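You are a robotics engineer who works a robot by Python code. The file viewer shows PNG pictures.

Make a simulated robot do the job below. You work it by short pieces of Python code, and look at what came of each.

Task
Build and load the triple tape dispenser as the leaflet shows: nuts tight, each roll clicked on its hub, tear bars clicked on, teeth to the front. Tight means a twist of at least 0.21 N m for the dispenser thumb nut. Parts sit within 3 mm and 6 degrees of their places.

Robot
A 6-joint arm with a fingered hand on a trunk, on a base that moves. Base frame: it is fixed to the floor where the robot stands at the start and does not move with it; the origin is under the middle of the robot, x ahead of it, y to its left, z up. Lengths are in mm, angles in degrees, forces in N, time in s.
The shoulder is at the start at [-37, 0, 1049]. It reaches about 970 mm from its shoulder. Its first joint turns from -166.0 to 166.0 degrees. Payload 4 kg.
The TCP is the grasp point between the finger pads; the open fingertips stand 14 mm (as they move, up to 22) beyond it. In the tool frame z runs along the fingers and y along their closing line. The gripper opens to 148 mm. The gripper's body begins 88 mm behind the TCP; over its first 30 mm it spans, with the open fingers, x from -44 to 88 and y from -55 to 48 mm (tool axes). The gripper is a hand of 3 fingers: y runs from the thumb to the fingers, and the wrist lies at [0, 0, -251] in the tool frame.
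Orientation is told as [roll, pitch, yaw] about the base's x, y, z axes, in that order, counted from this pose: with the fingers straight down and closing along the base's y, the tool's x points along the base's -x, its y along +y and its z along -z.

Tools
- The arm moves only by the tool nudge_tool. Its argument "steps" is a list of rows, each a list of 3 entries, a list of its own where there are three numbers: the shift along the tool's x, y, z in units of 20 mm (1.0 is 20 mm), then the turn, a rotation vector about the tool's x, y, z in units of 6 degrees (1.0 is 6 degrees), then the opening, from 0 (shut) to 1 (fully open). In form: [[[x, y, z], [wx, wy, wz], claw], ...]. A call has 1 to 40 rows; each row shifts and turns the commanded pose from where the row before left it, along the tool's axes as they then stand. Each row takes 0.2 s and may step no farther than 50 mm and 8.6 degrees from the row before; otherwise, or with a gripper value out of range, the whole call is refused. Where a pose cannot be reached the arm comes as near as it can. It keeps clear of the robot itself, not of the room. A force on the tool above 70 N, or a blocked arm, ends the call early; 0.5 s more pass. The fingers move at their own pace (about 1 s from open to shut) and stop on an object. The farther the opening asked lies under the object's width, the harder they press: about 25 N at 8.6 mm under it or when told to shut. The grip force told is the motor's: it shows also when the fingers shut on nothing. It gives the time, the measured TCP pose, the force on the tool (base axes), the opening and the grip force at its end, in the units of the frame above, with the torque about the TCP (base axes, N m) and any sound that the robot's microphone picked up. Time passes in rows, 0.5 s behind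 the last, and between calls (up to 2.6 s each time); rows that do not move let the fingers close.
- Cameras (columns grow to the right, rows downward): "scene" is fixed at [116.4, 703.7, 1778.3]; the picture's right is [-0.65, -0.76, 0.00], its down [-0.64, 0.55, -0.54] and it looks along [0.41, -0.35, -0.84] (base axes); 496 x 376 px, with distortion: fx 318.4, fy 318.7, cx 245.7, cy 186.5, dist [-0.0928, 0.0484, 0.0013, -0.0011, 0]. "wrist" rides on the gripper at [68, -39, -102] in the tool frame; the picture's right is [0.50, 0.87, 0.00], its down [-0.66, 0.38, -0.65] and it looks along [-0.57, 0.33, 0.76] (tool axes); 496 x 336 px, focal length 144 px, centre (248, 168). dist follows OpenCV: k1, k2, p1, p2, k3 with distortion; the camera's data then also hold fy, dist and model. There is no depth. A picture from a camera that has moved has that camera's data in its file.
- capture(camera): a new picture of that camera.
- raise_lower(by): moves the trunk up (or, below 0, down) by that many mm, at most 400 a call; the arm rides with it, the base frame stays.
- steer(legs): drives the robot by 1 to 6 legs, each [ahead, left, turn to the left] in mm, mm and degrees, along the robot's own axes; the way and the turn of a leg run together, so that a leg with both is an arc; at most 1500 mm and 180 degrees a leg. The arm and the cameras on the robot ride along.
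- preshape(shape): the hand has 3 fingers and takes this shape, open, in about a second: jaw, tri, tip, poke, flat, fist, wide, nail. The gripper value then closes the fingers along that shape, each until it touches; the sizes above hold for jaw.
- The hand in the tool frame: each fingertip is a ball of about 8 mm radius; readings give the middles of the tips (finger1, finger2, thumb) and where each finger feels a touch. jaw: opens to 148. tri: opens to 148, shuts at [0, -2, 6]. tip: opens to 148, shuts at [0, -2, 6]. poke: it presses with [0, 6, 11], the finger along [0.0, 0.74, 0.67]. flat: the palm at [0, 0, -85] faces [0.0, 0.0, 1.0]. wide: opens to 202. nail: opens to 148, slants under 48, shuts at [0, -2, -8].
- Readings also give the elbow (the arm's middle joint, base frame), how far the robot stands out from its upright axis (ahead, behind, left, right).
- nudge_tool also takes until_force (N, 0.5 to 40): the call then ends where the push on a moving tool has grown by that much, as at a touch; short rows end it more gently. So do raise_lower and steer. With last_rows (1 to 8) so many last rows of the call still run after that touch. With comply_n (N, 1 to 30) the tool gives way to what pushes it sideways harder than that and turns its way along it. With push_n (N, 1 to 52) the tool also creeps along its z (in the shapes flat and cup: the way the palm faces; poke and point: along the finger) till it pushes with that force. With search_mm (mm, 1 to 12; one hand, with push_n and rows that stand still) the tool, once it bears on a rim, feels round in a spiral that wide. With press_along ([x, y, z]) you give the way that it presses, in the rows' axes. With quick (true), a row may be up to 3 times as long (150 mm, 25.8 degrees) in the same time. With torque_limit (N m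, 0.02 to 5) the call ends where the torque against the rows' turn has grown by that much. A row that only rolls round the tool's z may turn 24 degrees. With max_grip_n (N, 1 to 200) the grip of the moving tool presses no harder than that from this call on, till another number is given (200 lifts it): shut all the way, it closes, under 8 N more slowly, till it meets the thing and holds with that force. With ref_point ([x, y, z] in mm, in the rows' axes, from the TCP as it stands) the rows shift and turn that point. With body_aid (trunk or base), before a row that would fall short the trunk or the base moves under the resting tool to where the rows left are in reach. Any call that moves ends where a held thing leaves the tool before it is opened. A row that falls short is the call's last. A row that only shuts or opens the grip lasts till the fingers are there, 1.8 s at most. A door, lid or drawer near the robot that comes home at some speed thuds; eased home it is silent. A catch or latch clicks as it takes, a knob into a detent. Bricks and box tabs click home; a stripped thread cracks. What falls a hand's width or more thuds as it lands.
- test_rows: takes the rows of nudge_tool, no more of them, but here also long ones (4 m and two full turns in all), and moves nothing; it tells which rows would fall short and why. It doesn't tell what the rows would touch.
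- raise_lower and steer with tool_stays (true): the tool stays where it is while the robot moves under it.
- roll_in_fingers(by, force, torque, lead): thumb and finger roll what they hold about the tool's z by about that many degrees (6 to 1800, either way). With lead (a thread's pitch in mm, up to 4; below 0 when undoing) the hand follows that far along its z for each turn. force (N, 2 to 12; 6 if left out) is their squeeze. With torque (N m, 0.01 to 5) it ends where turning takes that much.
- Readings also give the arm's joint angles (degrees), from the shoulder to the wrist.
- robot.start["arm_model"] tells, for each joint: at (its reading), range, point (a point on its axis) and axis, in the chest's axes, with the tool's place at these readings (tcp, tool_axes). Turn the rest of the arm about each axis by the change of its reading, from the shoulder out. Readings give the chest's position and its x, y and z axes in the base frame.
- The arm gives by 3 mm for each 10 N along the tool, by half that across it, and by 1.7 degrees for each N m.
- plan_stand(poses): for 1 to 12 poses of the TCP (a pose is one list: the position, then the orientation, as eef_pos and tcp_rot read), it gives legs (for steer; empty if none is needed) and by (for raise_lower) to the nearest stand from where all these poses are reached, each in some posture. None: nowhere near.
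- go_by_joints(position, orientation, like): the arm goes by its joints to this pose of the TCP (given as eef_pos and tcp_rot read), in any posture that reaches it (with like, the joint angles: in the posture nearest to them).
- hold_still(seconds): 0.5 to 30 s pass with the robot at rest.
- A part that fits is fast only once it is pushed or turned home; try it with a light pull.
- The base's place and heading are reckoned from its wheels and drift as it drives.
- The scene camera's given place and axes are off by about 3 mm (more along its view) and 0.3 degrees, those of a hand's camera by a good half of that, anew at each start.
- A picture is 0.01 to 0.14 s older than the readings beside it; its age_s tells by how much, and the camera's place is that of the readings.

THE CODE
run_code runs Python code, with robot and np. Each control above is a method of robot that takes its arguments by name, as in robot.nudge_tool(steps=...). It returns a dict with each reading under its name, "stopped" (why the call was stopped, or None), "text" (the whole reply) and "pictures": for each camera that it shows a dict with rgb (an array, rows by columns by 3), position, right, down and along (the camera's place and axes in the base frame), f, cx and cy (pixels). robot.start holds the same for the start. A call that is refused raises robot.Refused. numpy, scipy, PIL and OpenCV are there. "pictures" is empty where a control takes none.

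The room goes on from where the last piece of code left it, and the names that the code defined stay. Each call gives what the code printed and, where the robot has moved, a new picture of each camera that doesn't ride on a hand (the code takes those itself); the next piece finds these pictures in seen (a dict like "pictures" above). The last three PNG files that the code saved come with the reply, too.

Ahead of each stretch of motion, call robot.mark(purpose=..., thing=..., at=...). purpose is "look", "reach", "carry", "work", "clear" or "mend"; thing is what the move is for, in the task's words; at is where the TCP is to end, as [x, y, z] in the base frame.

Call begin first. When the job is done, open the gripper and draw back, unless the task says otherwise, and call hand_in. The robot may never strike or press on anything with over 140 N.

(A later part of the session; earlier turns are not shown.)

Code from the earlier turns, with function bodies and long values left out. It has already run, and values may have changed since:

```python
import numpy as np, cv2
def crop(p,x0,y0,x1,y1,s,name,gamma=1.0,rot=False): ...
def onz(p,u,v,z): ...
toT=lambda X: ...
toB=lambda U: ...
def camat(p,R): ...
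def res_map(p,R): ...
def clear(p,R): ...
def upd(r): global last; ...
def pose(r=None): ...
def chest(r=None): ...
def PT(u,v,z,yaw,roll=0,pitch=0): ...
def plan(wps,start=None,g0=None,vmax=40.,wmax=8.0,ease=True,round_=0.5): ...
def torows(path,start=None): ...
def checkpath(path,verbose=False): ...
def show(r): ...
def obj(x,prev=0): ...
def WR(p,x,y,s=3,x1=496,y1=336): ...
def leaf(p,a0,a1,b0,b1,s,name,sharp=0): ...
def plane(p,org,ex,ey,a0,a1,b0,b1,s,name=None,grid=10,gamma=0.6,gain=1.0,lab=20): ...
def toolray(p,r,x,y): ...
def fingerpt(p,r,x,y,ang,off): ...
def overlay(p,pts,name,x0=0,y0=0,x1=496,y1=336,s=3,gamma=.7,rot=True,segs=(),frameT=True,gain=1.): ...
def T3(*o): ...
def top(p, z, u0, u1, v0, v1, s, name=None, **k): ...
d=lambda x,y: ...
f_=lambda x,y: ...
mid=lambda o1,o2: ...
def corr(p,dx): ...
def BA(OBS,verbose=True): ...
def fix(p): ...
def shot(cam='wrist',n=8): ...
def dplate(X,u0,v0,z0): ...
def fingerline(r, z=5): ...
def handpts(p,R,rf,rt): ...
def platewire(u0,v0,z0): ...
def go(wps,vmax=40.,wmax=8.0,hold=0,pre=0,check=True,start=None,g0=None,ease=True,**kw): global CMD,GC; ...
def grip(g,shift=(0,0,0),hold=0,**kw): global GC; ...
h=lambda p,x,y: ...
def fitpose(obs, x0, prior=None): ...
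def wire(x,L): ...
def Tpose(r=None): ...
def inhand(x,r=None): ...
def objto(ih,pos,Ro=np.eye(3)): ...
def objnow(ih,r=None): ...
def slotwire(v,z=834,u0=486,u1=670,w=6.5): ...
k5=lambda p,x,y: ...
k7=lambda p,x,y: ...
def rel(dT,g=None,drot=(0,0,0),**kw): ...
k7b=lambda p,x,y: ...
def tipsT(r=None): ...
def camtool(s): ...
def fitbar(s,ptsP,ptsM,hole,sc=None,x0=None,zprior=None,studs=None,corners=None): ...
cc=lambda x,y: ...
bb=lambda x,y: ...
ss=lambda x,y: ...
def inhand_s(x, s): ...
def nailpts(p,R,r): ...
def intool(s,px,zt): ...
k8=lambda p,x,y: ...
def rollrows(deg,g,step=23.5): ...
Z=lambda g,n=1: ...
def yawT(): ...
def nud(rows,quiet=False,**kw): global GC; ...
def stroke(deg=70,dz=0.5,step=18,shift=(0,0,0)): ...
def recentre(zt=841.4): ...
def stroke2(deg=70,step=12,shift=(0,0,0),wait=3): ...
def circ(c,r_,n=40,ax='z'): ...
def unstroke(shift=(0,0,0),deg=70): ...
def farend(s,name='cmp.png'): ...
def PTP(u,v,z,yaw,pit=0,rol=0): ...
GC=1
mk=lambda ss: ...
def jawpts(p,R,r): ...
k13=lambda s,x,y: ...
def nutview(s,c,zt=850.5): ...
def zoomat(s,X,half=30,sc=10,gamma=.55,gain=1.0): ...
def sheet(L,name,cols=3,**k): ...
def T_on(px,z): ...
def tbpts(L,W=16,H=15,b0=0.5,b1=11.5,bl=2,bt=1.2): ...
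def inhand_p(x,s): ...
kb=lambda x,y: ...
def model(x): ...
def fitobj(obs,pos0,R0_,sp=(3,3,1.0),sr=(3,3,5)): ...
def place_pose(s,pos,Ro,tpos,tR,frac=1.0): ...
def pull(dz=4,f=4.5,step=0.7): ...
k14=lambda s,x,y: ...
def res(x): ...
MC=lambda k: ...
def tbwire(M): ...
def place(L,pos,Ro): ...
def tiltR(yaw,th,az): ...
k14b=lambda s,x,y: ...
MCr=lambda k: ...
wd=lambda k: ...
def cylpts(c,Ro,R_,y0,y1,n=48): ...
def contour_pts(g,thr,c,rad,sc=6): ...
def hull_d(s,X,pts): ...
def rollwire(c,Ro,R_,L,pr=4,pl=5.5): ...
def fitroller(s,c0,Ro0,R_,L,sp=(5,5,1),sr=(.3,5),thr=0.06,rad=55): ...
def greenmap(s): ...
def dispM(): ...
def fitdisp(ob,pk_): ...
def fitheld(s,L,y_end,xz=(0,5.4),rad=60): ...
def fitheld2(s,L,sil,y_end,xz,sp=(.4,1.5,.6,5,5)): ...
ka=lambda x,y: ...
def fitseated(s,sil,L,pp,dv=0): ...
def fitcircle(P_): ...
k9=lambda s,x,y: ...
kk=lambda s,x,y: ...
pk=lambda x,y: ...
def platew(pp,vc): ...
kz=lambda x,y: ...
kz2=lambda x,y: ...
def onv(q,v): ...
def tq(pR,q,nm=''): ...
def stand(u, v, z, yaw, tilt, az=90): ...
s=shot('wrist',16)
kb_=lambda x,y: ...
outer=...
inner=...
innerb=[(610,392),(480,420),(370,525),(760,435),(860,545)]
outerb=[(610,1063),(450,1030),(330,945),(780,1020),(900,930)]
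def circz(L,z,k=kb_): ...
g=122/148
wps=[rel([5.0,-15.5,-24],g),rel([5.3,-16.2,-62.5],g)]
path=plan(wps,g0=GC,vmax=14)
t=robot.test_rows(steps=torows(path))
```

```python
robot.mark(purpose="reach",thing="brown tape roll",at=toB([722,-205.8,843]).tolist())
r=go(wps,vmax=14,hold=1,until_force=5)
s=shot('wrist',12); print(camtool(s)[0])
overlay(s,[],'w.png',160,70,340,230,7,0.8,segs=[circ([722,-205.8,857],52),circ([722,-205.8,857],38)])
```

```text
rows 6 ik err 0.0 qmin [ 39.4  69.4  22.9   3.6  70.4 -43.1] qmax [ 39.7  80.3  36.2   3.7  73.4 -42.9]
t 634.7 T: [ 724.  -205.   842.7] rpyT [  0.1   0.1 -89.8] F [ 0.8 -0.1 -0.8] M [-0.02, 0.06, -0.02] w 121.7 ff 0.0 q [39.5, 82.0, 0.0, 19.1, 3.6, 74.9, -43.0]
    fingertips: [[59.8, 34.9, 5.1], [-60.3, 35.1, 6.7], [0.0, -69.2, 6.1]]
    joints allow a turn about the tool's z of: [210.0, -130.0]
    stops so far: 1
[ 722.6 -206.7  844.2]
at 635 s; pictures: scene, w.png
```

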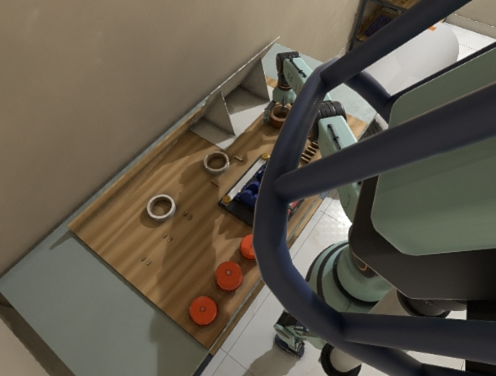

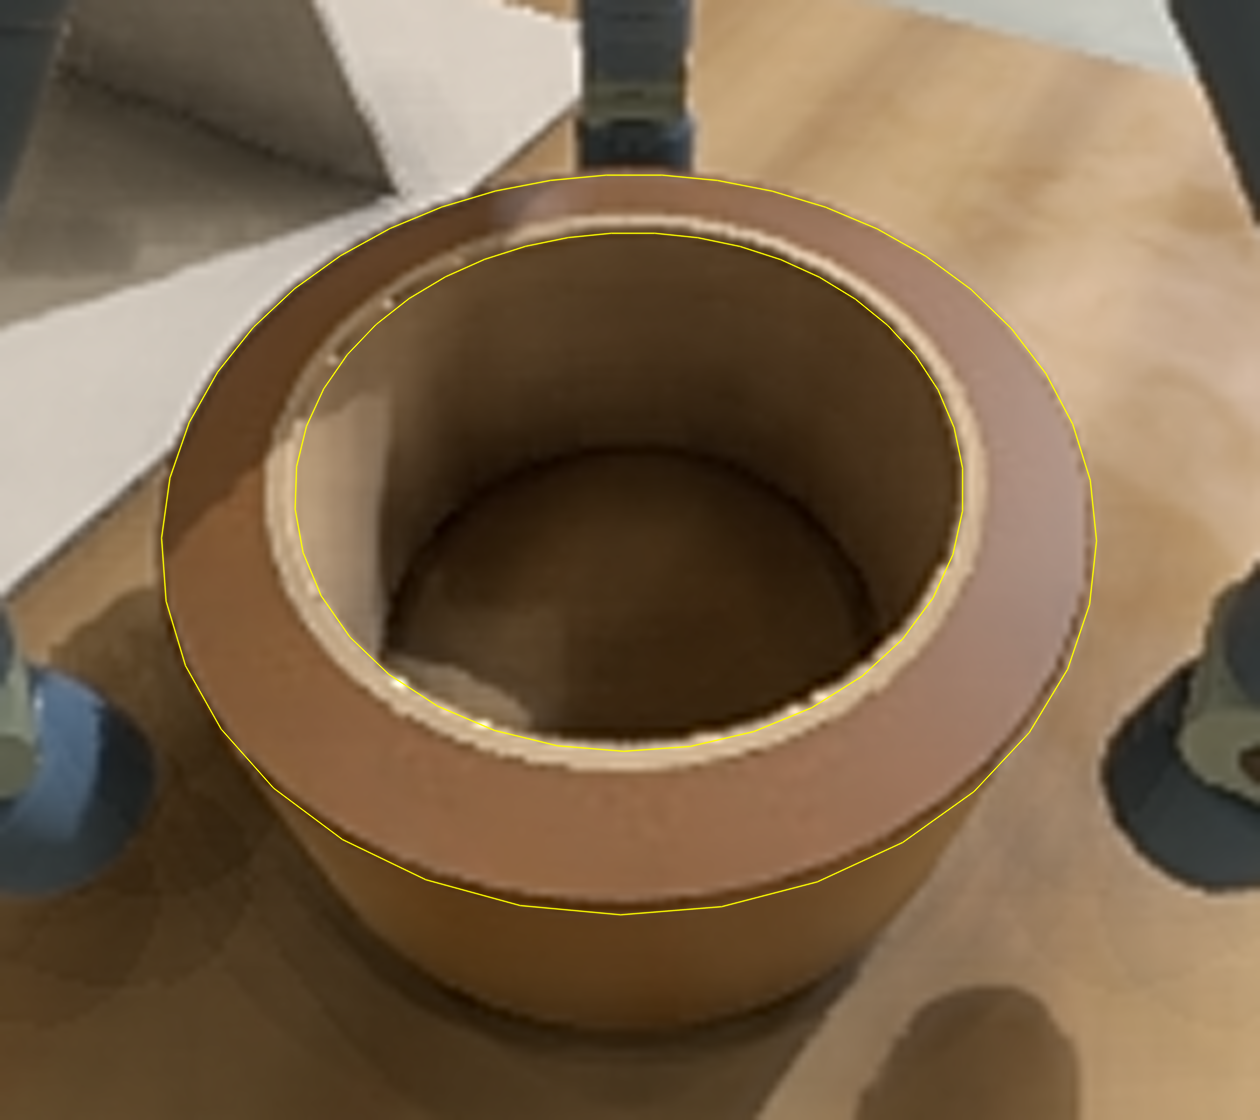

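```python
g=86/148
r=grip(g,hold=4,max_grip_n=30)
s=shot('wrist',12); print(camtool(s)[0])
overlay(s,[],'w.png',160,70,340,230,7,0.8,segs=[circ([722,-205.8,857],52),circ([722,-205.8,857],38)])
```

```text
t 636.5 T: [ 724.1 -205.   842.5] rpyT [  0.1   0.  -89.8] F [-0.6  0.9  0.5] M [-0.02, -0.03, 0.01] w 94.6 ff 24.9 q [39.5, 82.0, 0.0, 19.2, 3.6, 74.8, -43.0]
    mean force: [-0.01, 0.33, -0.05]
    fingertips: [[47.7, 27.3, 6.3], [-46.8, 25.7, 5.8], [0.3, -56.6, 6.2]]
    touch: [[44.9, 24.2, 6.8], [-42.4, 22.4, 6.2], [1.6, -52.6, 6.1]]
    joints allow a turn about the tool's z of: [210.0, -130.0]
    stops so far: 1
[ 722.7 -206.7  844.1]
at 637 s; pictures: scene, w.png
```

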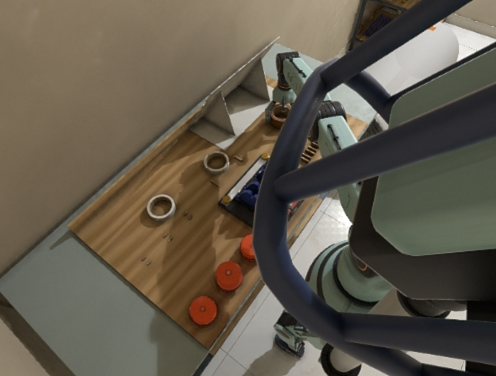

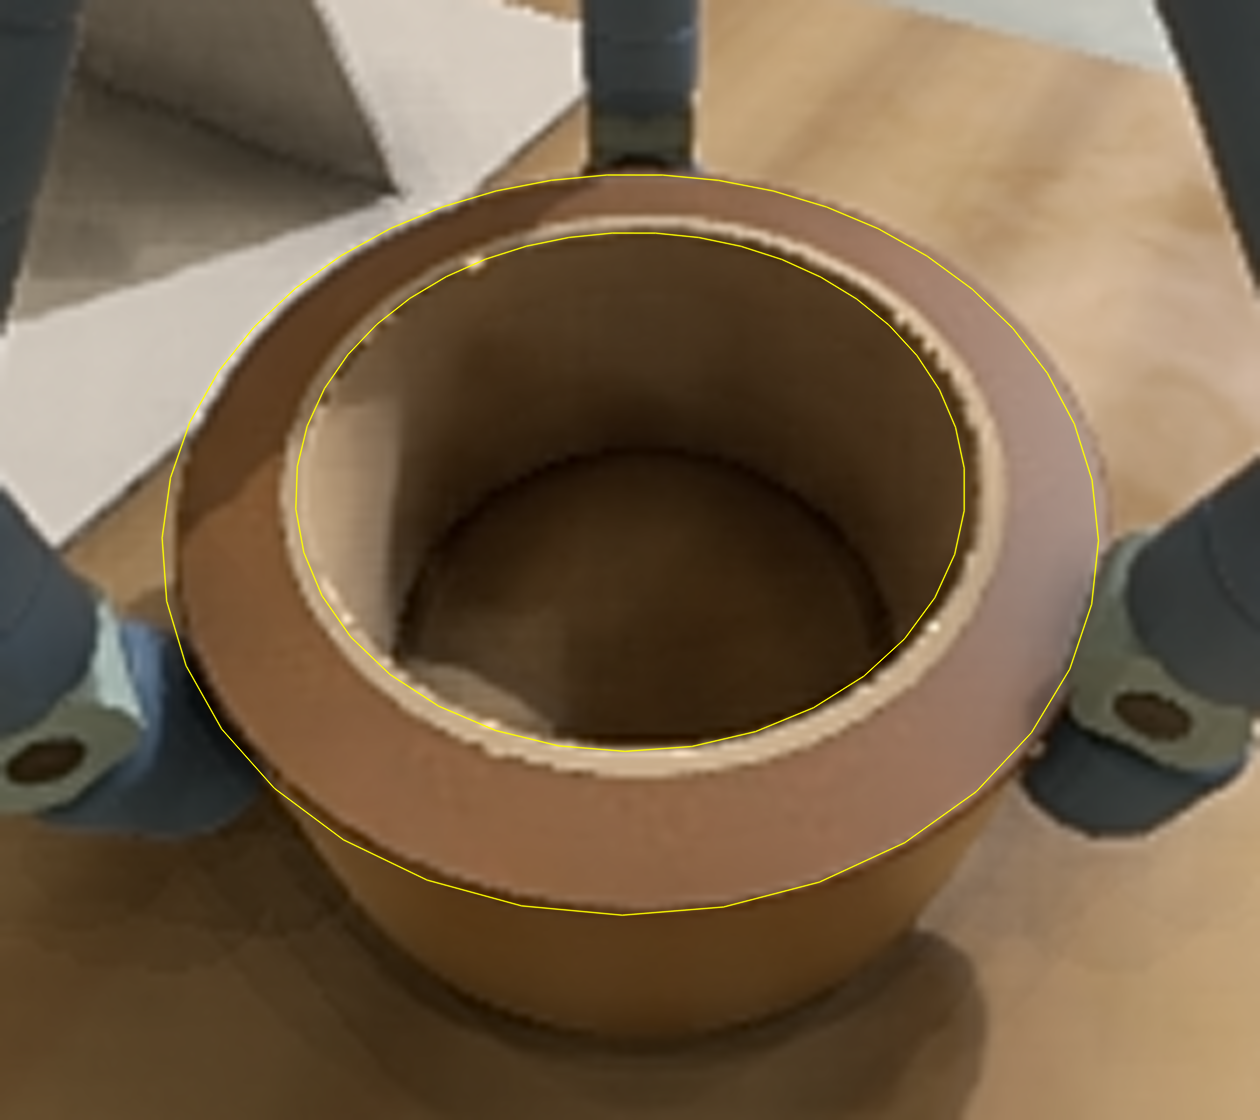

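```python
BR2=s
k7_=lambda x,y,s=s:WR(s,x,y,7,340,230)
outer=[(640,175),(430,218),(280,310),(195,440),(178,560),(240,740),(400,860),(640,912),(850,872),(1030,745),(1108,540),(1075,400),(960,275),(800,198)]
cc,RR,e=fitcircle([toT(onz(*k7_(*q),857)) for q in outer]); Pc,Rc=camtool(s); print(cc,RR,e,Rc.T@(np.r_[cc,857]-Pc))
robot.mark(purpose="carry",thing="brown tape roll",at=toB([483,454,858]).tolist())
wps=[rel([-1,1,22],g),PT(708,-185,915,-93)+(g,),PT(660,-50,978,-115)+(g,),PT(575,200,988,-150)+(g,),PT(500,410,968,-176)+(g,),PT(483,454,940,-180)+(g,)]
r=go(wps,vmax=34,hold=1)
s=shot('wrist',16); print(camtool(s)[0]); crop(s,0,0,496,336,3,'w2.png',0.8,True); crop(s,160,70,340,230,7,'w.png',0.8,True)
```

```text
[ 720.8 -206.3] 51.730629194472584 0.4605330569555619 [  0.4  -1.9 -12.9]
rows 24 ik err 0.0 qmin [-33.9  10.2  23.8  -7.3  23.2 -43.1] qmax [ 39.5  78.3 135.9   3.6  73.8 127.9]
t 641.8 T: [482.8 454.7 940.2] rpyT [  0.3   0.2 179.9] F [ 1.   0.5 -1.8] M [0.0, 0.0, 0.03] w 94.6 ff 25.4 q [-34.3, 16.9, 0.0, 135.6, -8.1, 23.5, 129.3]
    fingertips: [[47.7, 28.2, 6.4], [-46.8, 25.7, 5.8], [0.3, -56.6, 6.2]]
    touch: [[44.8, 25.9, 6.6], [-43.4, 23.1, 5.9], [1.0, -51.4, 6.6]]
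    joints allow a turn about the tool's z of: [40.0, -300.0]
    stops so far: 1
[482.2 455.2 940.4]
at 642 s; pictures: scene, w2.png, w.png
```

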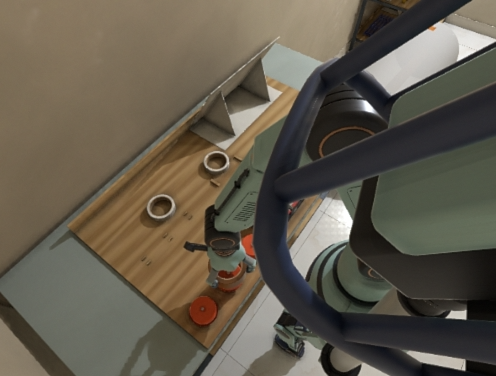

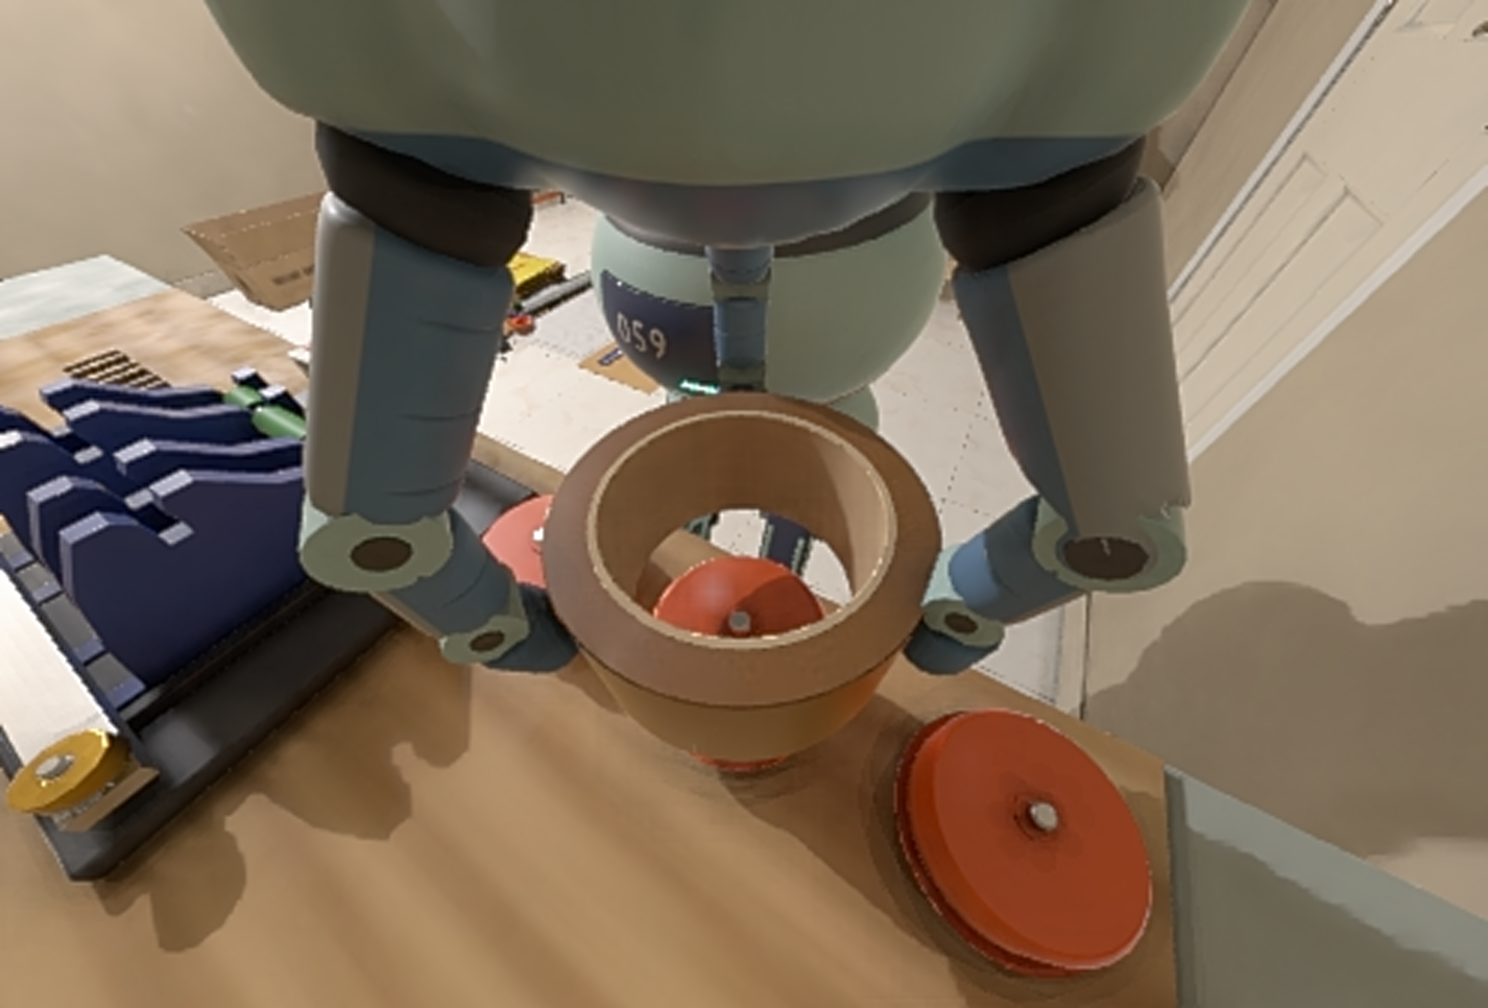

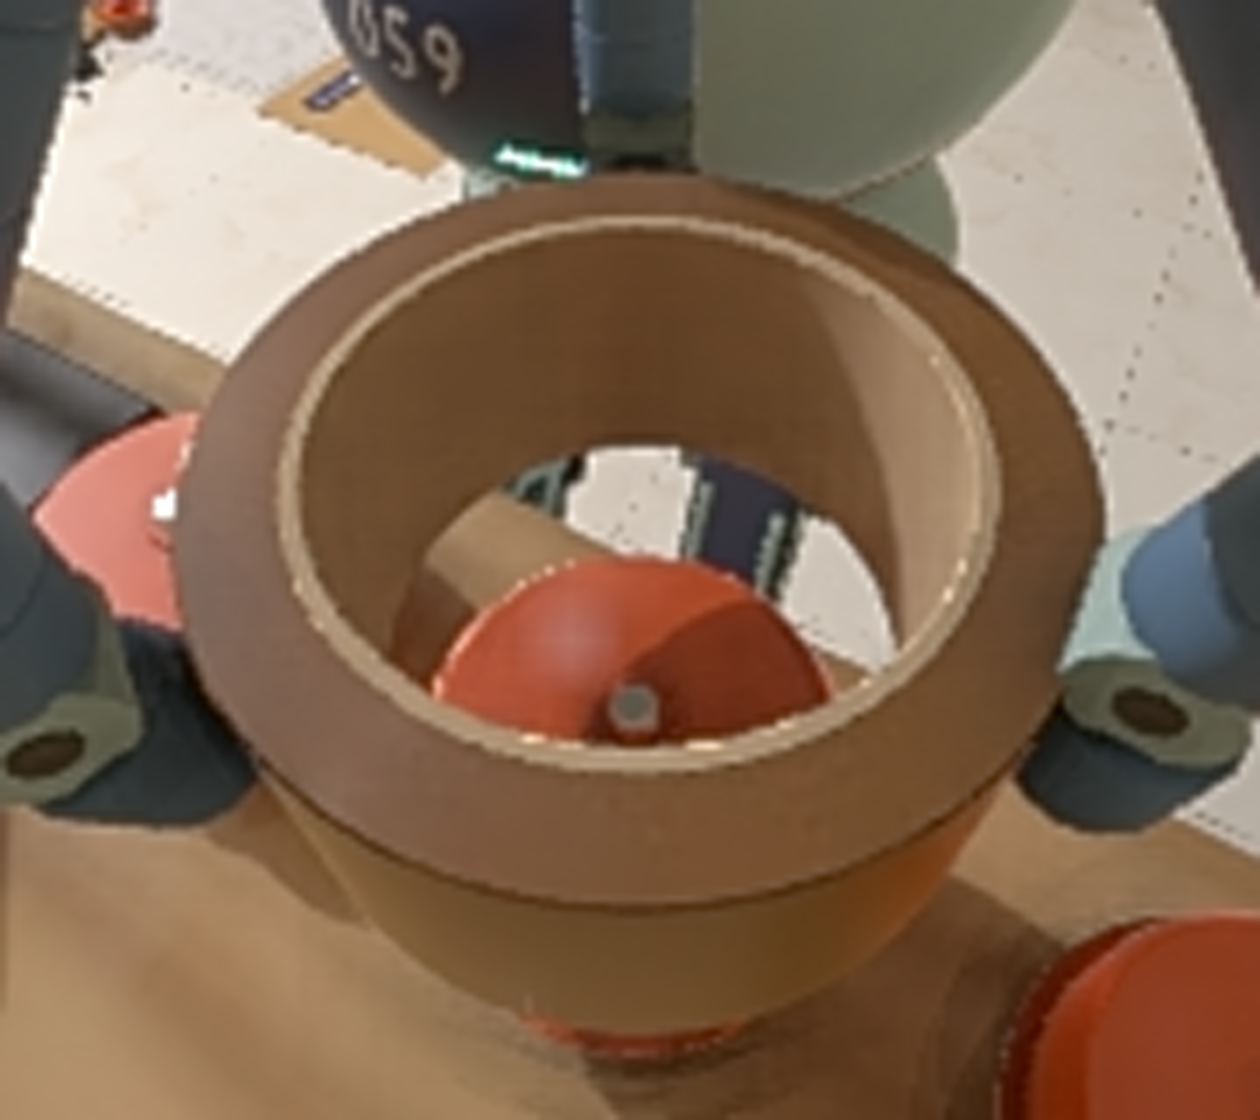

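```python
BR3=s
crop(s,205,110,295,175,14,'w.png',0.8,True)
crop(s,100,0,210,110,11,'w2.png',0.8,True)
crop(s,330,100,496,240,8,'w3.png',0.6,True)
```

```text
at 642 s; pictures: w.png, w2.png, w3.png
```

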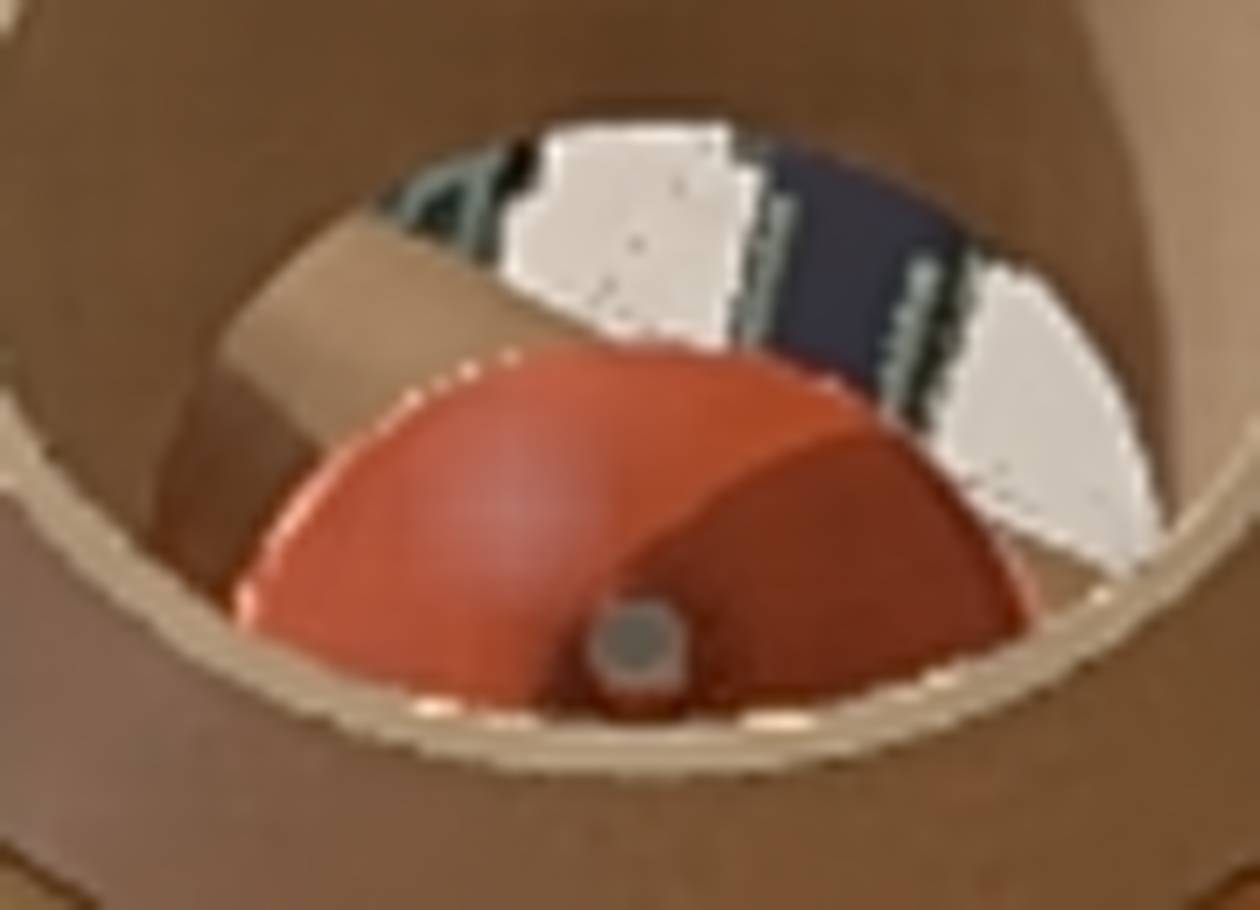

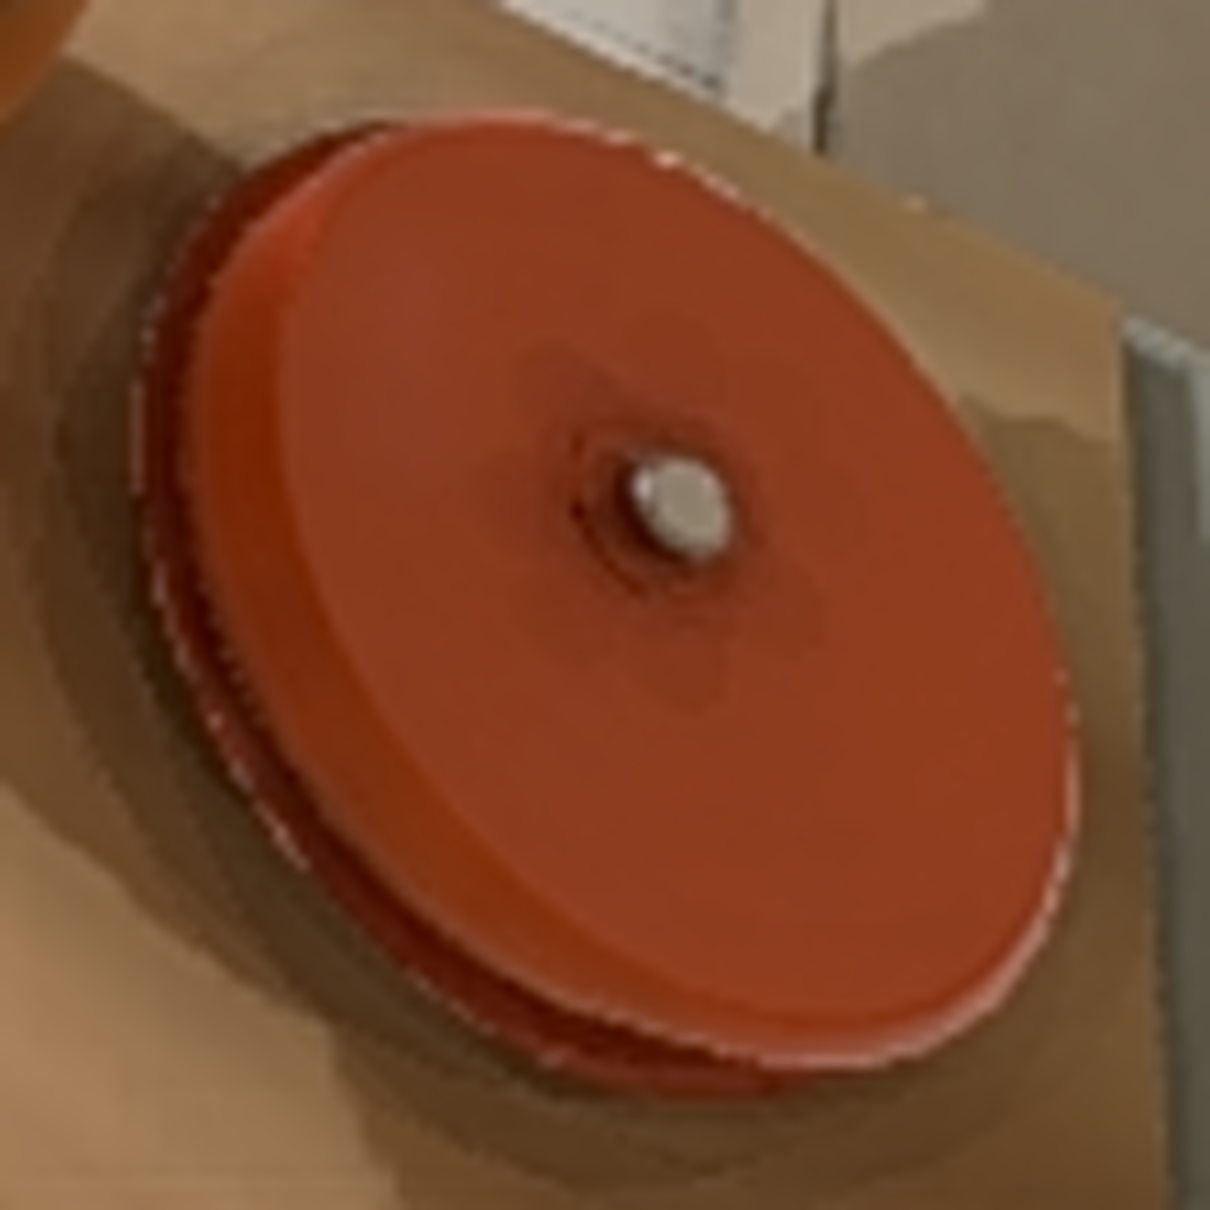

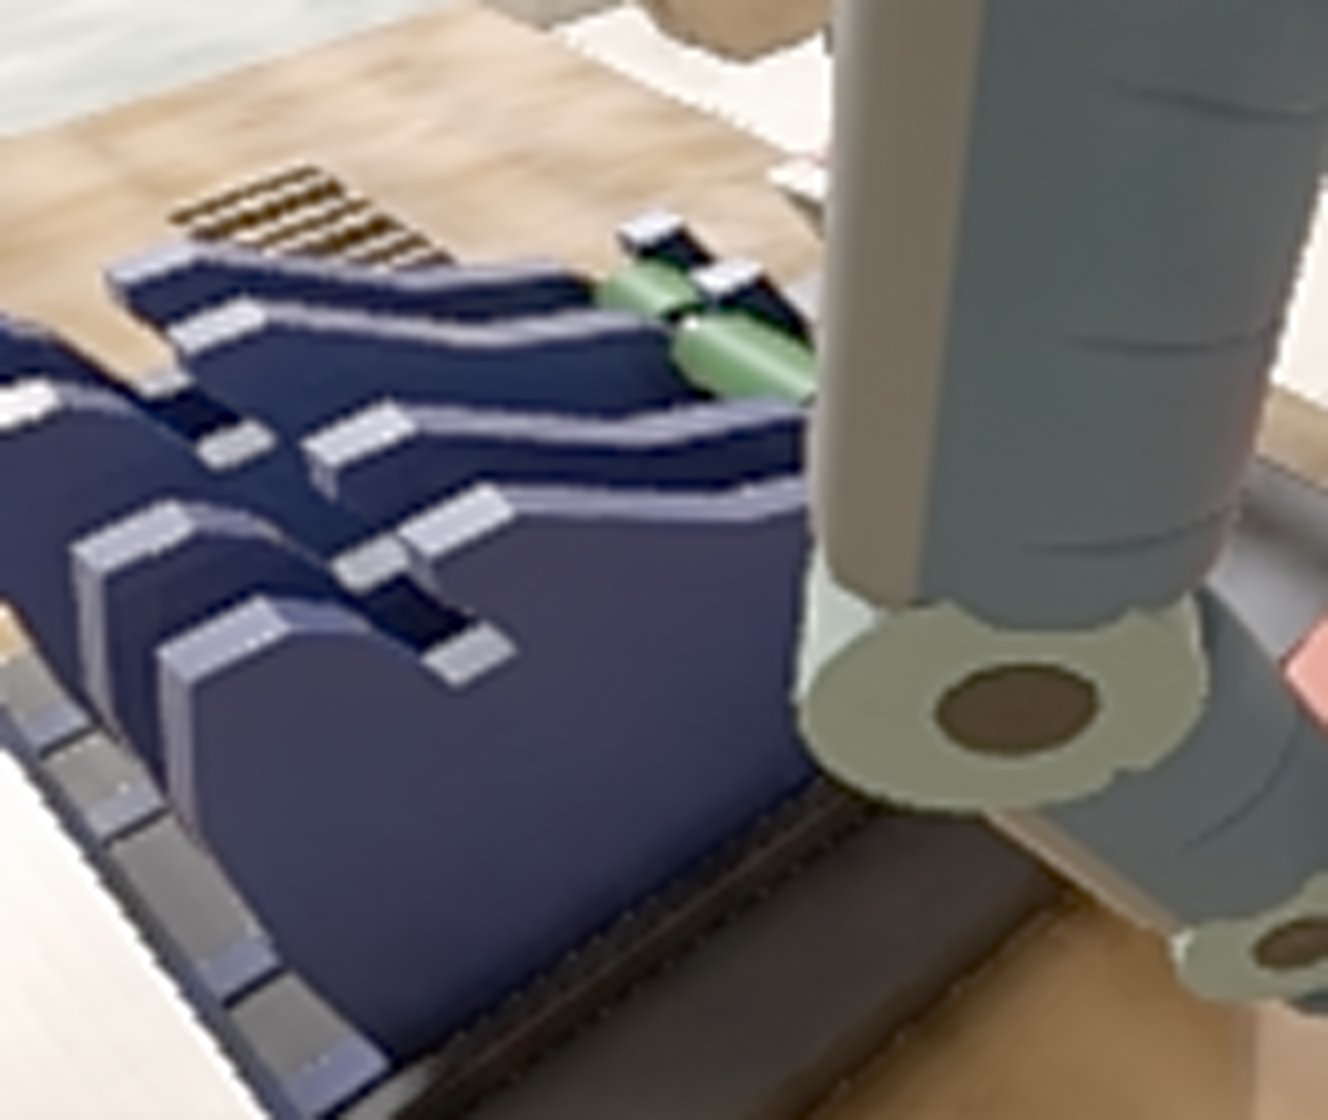

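```python
ka_=lambda x,y:WR(s,x,y,14,295,175); kn_=lambda x,y:WR(s,x,y,11,210,110); k7_=lambda x,y:WR(s,x,y,7,340,230)
Pc,Rc=camtool(s)
far=[(240,600),(290,505),(380,420),(470,370),(560,345),(650,338),(750,350),(840,385),(930,450),(1000,530),(1038,610)]
for z in (872,875,877,879): print('wide top',z,circz(far,z,ka_),'pin',toT(onz(*ka_(637,643),z+6.5)).round(1))
ib=[(150,520),(225,345),(360,210),(540,128),(650,120),(770,140),(970,240),(1090,360),(1165,520)]
zb=Pc[2]-35.1; print('roll inner bottom',zb,circz(ib,zb,ka_))
outer=[(640,170),(430,215),(280,305),(192,440),(176,560),(240,742),(400,858),(640,908),(850,870),(1030,742),(1105,540),(1072,400),(960,272),(800,195)]
print('roll outer top',circz(outer,zb+48,k7_))
topn=[(500,114),(665,158),(850,325),(1000,510),(1070,770),(330,200),(280,350),(290,520),(370,720),(530,905),(720,1005),(850,1020)]
drumb=[(200,330),(190,480),(240,690),(380,880),(560,1000),(750,1055)]
fl=[(240,175),(160,300),(135,450),(165,610),(240,780),(400,965),(560,1075),(700,1100)]
for z in (849,852,855): print('narrow top',z,circz(topn,z,kn_),'pin',toT(onz(*kn_(683,503),z+6.5)).round(1))
for z in (828,832,836,840): print('drum b',z,circz(drumb,z,kn_))
for z in (820,824,828): print('flange',z,circz(fl,z,kn_))
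```

```text
wide top 872 (array([482.1, 454.7]), np.float64(37.44904514036981), np.float64(0.2177616610910107)) pin [481.  454.3 878.5]
wide top 875 (array([483.2, 455.4]), np.float64(36.78822430254859), np.float64(0.21391906796976912)) pin [482.2 455.1 881.5]
wide top 877 (array([484. , 455.9]), np.float64(36.34767707733262), np.float64(0.2113573392244703)) pin [483.1 455.6 883.5]
wide top 879 (array([484.8, 456.4]), np.float64(35.90712985211692), np.float64(0.208795610478262)) pin [483.9 456.1 885.5]
roll inner bottom 905.2525856207003 (array([481.9, 456.3]), np.float64(38.049668856881304), np.float64(1.1506899796208003))
roll outer top (array([482.3, 456.6]), np.float64(51.99553535392124), np.float64(0.6215804354711736))
narrow top 849 (array([481.3, 577. ]), np.float64(35.18408741831601), np.float64(2.331011061448642)) pin [481.1 577.7 855.5]
narrow top 852 (array([482.4, 575.7]), np.float64(34.637217062978216), np.float64(2.294779885918736)) pin [482.2 576.4 858.5]
narrow top 855 (array([483.4, 574.5]), np.float64(34.090346707619204), np.float64(2.2585487103649164)) pin [483.3 575.1 861.5]
drum b 828 (array([482. , 577.4]), np.float64(37.905913240719045), np.float64(0.8909209163325258))
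drum b 832 (array([483.3, 575.9]), np.float64(37.197429538322716), np.float64(0.8742690830037176))
drum b 836 (array([484.5, 574.4]), np.float64(36.48894583593956), np.float64(0.8576172496875643))
drum b 840 (array([485.8, 572.9]), np.float64(35.78046213354515), np.float64(0.8409654163632538))
flange 820 (array([480.1, 578.9]), np.float64(43.176655382216396), np.float64(0.35947389959716247))
flange 824 (array([481.3, 577.4]), np.float64(42.39873789097486), np.float64(0.35299722761624963))
flange 828 (array([482.6, 575.9]), np.float64(41.62082039973935), np.float64(0.34652055563935846))
at 642 s; pictures: none, as the robot has not moved
```

```python
robot.mark(purpose="work",thing="brown tape roll onto wide hub",at=toB([483,455,862]).tolist())
r=go([rel([0.7,-1.0,-20],g),rel([0.7,-1.0,-82],g)],vmax=12,until_force=5)
s=shot('wrist',12); print(camtool(s)[0]); crop(s,160,70,340,230,7,'w.png',0.8,True)
```

```text
rows 8 ik err 0.0 qmin [-34.2  18.  135.3 -18.4  10.1 129.6] qmax [-33.4  30.8 135.9  -8.6  22.2 139. ]
t 645.7 T: [482.9 452.4 865.7] rpyT [  0.2   0.1 179.9] F [-0.3  0.9 -1.6] M [0.01, 0.01, 0.03] w 94.5 ff 25.0 q [-33.3, 29.5, 0.0, 135.3, -15.9, 11.3, 136.4]
    fingertips: [[48.1, 26.6, 5.0], [-46.0, 25.7, 6.7], [0.3, -56.6, 6.2]]
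    touch: [[44.5, 24.9, 6.5], [-42.7, 23.8, 6.3], [0.8, -51.7, 5.1]]
    joints allow a turn about the tool's z of: [40.0, -310.0]
    heard: snap
    stops so far: 1
    stopped in row 8: the force on the tool changed by as much as was asked; the commanded pose now lies on the row's line, as far along as the tool got
[483.4 454.  865.2]
at 646 s; pictures: scene, w.png
```

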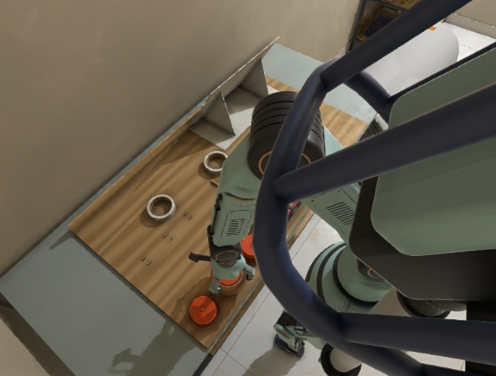

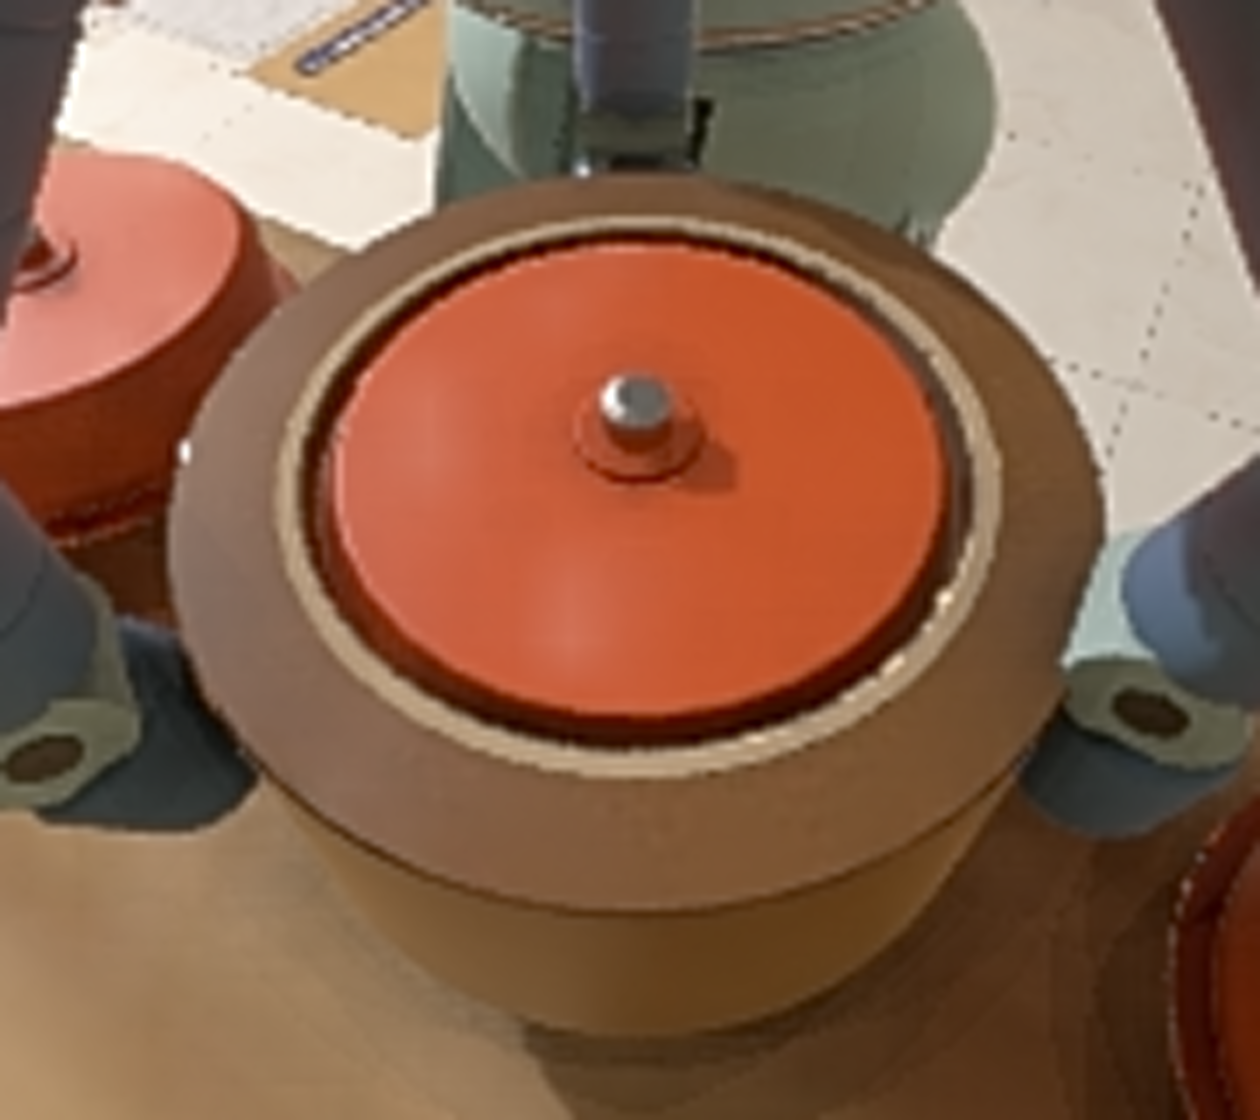

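```python
p,R=pose(); d_=(R.T@np.array([0,0,-1.0])/20).tolist()
r=nud([[d_,[0,0,0],g]]*6,until_force=10)
zpress=Tpose()[0][2]
robot.mark(purpose="carry",thing="brown roll on its hub",at=toB([650,585,861]).tolist())
r=go([rel([0,0,10],g),rel([0,0,40],g)],vmax=10,hold=3)
s=shot('wrist',12); print(camtool(s)[0]); crop(s,160,70,340,230,7,'w.png',0.8,True)
```

```text
t 647.3 T: [482.9 452.5 865.6] rpyT [  0.2   0.1 179.9] F [-0.6  0.6  0.3] M [-0.0, 0.04, 0.04] w 94.5 ff 24.7 q [-33.4, 29.5, 0.0, 135.3, -15.9, 11.2, 136.4]
    fingertips: [[48.4, 27.6, 5.8], [-47.1, 26.2, 6.1], [0.3, -56.6, 6.2]]
    touch: [[44.7, 25.9, 5.8], [-42.7, 23.5, 5.6], [1.3, -51.5, 6.3]]
    joints allow a turn about the tool's z of: [40.0, -310.0]
    stops so far: 1
    stopped in row 5: the force on the tool changed by as much as was asked; the commanded pose now lies on the row's line, as far along as the tool got
rows 5 ik err 0.0 qmin [-33.6  22.6 135.7 -14.9  11.9 130.9] qmax [-33.3  28.5 136.1 -10.3  17.4 135.4]
t 649.0 T: [483.6 452.8 905.1] rpyT [  0.2   0.1 179.9] F [-0.3  0.7 -2.7] M [-0.01, -0.01, 0.02] w 94.5 ff 24.4 q [-33.7, 22.8, 0.0, 135.8, -10.4, 17.4, 131.1]
    mean force: [-0.22, 0.09, -2.48]
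    fingertips: [[48.4, 27.6, 5.8], [-47.1, 26.2, 6.1], [0.3, -56.6, 6.2]]
    touch: [[44.5, 25.7, 6.0], [-42.8, 24.4, 6.0], [1.2, -52.0, 6.0]]
    joints allow a turn about the tool's z of: [40.0, -300.0]
    stops so far: 1
[483.8 452.3 905.8]
at 649 s; pictures: scene, w.png
```

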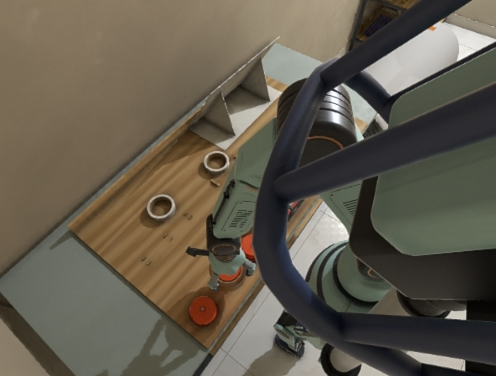

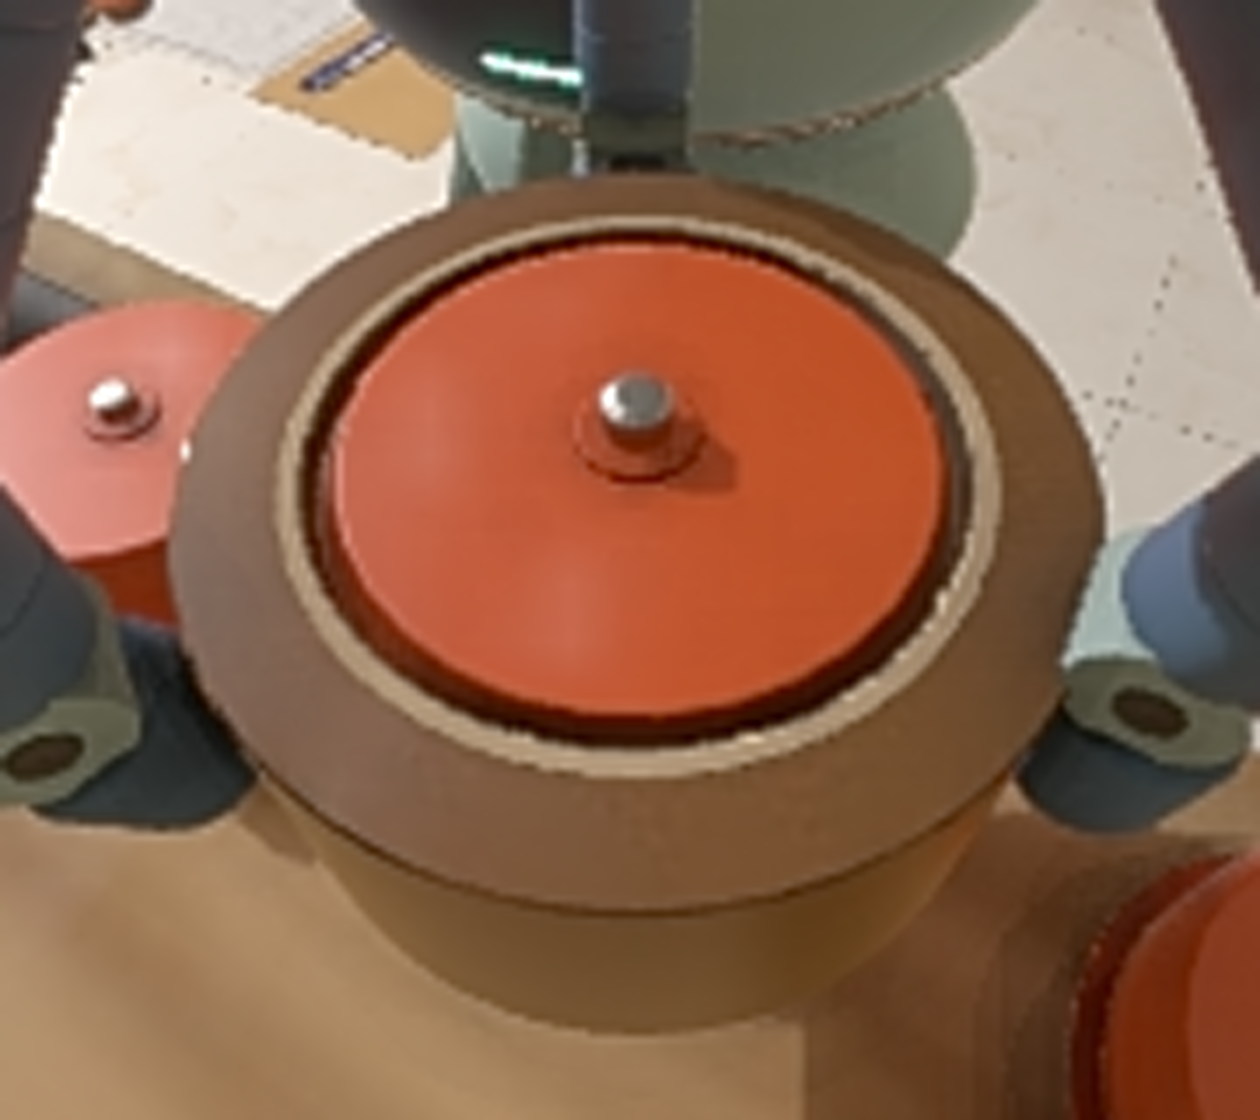

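```python
def SW(u,v,z,th,yaw=180): return toB([u,v,z]),tiltR(yaw,th,90)
wps=[SW(505,462,935,8)+(g,),SW(570,500,942,40)+(g,),SW(630,555,908,75)+(g,),SW(640,570,876,85)+(g,)]
path=plan(wps,g0=GC,vmax=30,wmax=6); t=robot.test_rows(steps=torows(path)); print(t['text']); checkpath(path,True)
```

```text
every row is in reach
fingertips at the last pose, as now bent (base frame): [[539.0, 715.0, 848.0], [447.0, 694.0, 850.0], [491.0, 711.0, 933.0]]
[492.1 456.2 919.6] [-31.5  20.4 135.5  -0.5  18.2 119.3] 0.0
[506.4 462.7 935.3] [-27.8  18.5 134.5  16.4  19.5  99.7] 0.0
[519.2 469.2 937.7] [-24.2  19.2 133.7  33.9  20.3  79.8] 0.0
[531.2 475.6 939.5] [-20.9  20.4 132.8  48.8  23.   62.6] 0.0
[542.7 482.1 940.8] [-17.8  22.1 131.7  60.1  27.   49.4] 0.0
[553.7 488.8 941.6] [-15.1  24.3 130.4  68.1  31.7  39.6] 0.0
[564.4 496.  942. ] [-12.7  27.  128.8  73.9  36.9  32.2] 0.0
[575.  503.8 941.7] [-10.8  30.  127.   78.2  42.3  26.6] 0.0
[585.8 512.2 939.6] [ -9.2  33.7 124.8  81.6  47.8  22.2] 0.0
[596.5 521.1 935.6] [ -8.1  37.8 122.2  84.4  53.3  18.5] 0.0
[606.9 530.4 929.8] [ -7.3  42.4 119.2  86.7  58.9  15.5] 0.0
[616.5 539.7 922.6] [ -6.9  47.2 115.9  88.7  64.5  13. ] 0.0
[625.  548.8 914.3] [ -6.8  52.3 112.2  90.4  70.1  11.1] 0.0
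[632.  557.7 904.3] [ -6.9  57.6 108.1  92.   75.6   9.5] 0.0
[637.8 566.2 885.6] [ -7.3  64.2 102.7  93.5  81.2   8. ] 0.0
[640. 570. 876.] [ -7.6  67.3 100.   94.2  83.7   7.5] 0.0
rows 16 ik err 0.0 qmin [-31.5  18.5 100.   -0.5  18.2   7.5] qmax [ -6.8  67.3 135.5  94.2  83.7 119.3]
at 649 s; pictures: scene
```

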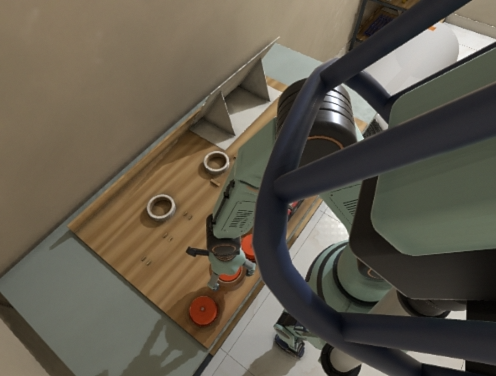

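```python
wps=[SW(505,462,935,8)+(g,),SW(570,500,945,40)+(g,),SW(630,555,915,75)+(g,),SW(640,570,886,85)+(g,)]
r=go(wps,vmax=30,wmax=6,hold=2)
s=shot('wrist',12); print(camtool(s)[0]); crop(s,0,0,496,336,3,'w.png',0.8,True)
sc=shot('scene'); crop(sc,110,170,290,330,7,'sc.png',0.8)
```

```text
rows 16 ik err 0.0 qmin [-31.5  18.5 101.1  -0.5  18.2   7.9] qmax [ -6.8  65.9 135.5  94.1  83.7 119.3]
t 652.9 T: [641.  571.4 886. ] rpyT [ -85.2    0.1 -179.9] F [ 0.5 -0.7 -2.8] M [-0.03, 0.02, 0.0] w 94.4 ff 24.7 q [-7.7, 66.0, 0.0, 100.8, 94.3, 83.8, 8.0]
    mean force: [0.33, 0.47, -2.16]
    fingertips: [[48.4, 27.6, 5.8], [-45.9, 26.5, 6.4], [0.3, -56.6, 6.2]]
    touch: [[43.3, 26.0, 6.2], [-43.0, 23.5, 5.9], [-0.2, -52.0, 5.7]]
    joints allow a turn about the tool's z of: [160.0, -180.0]
    stops so far: 1
[640.5 571.6 885.8]
at 653 s; pictures: scene, w.png, sc.png
```

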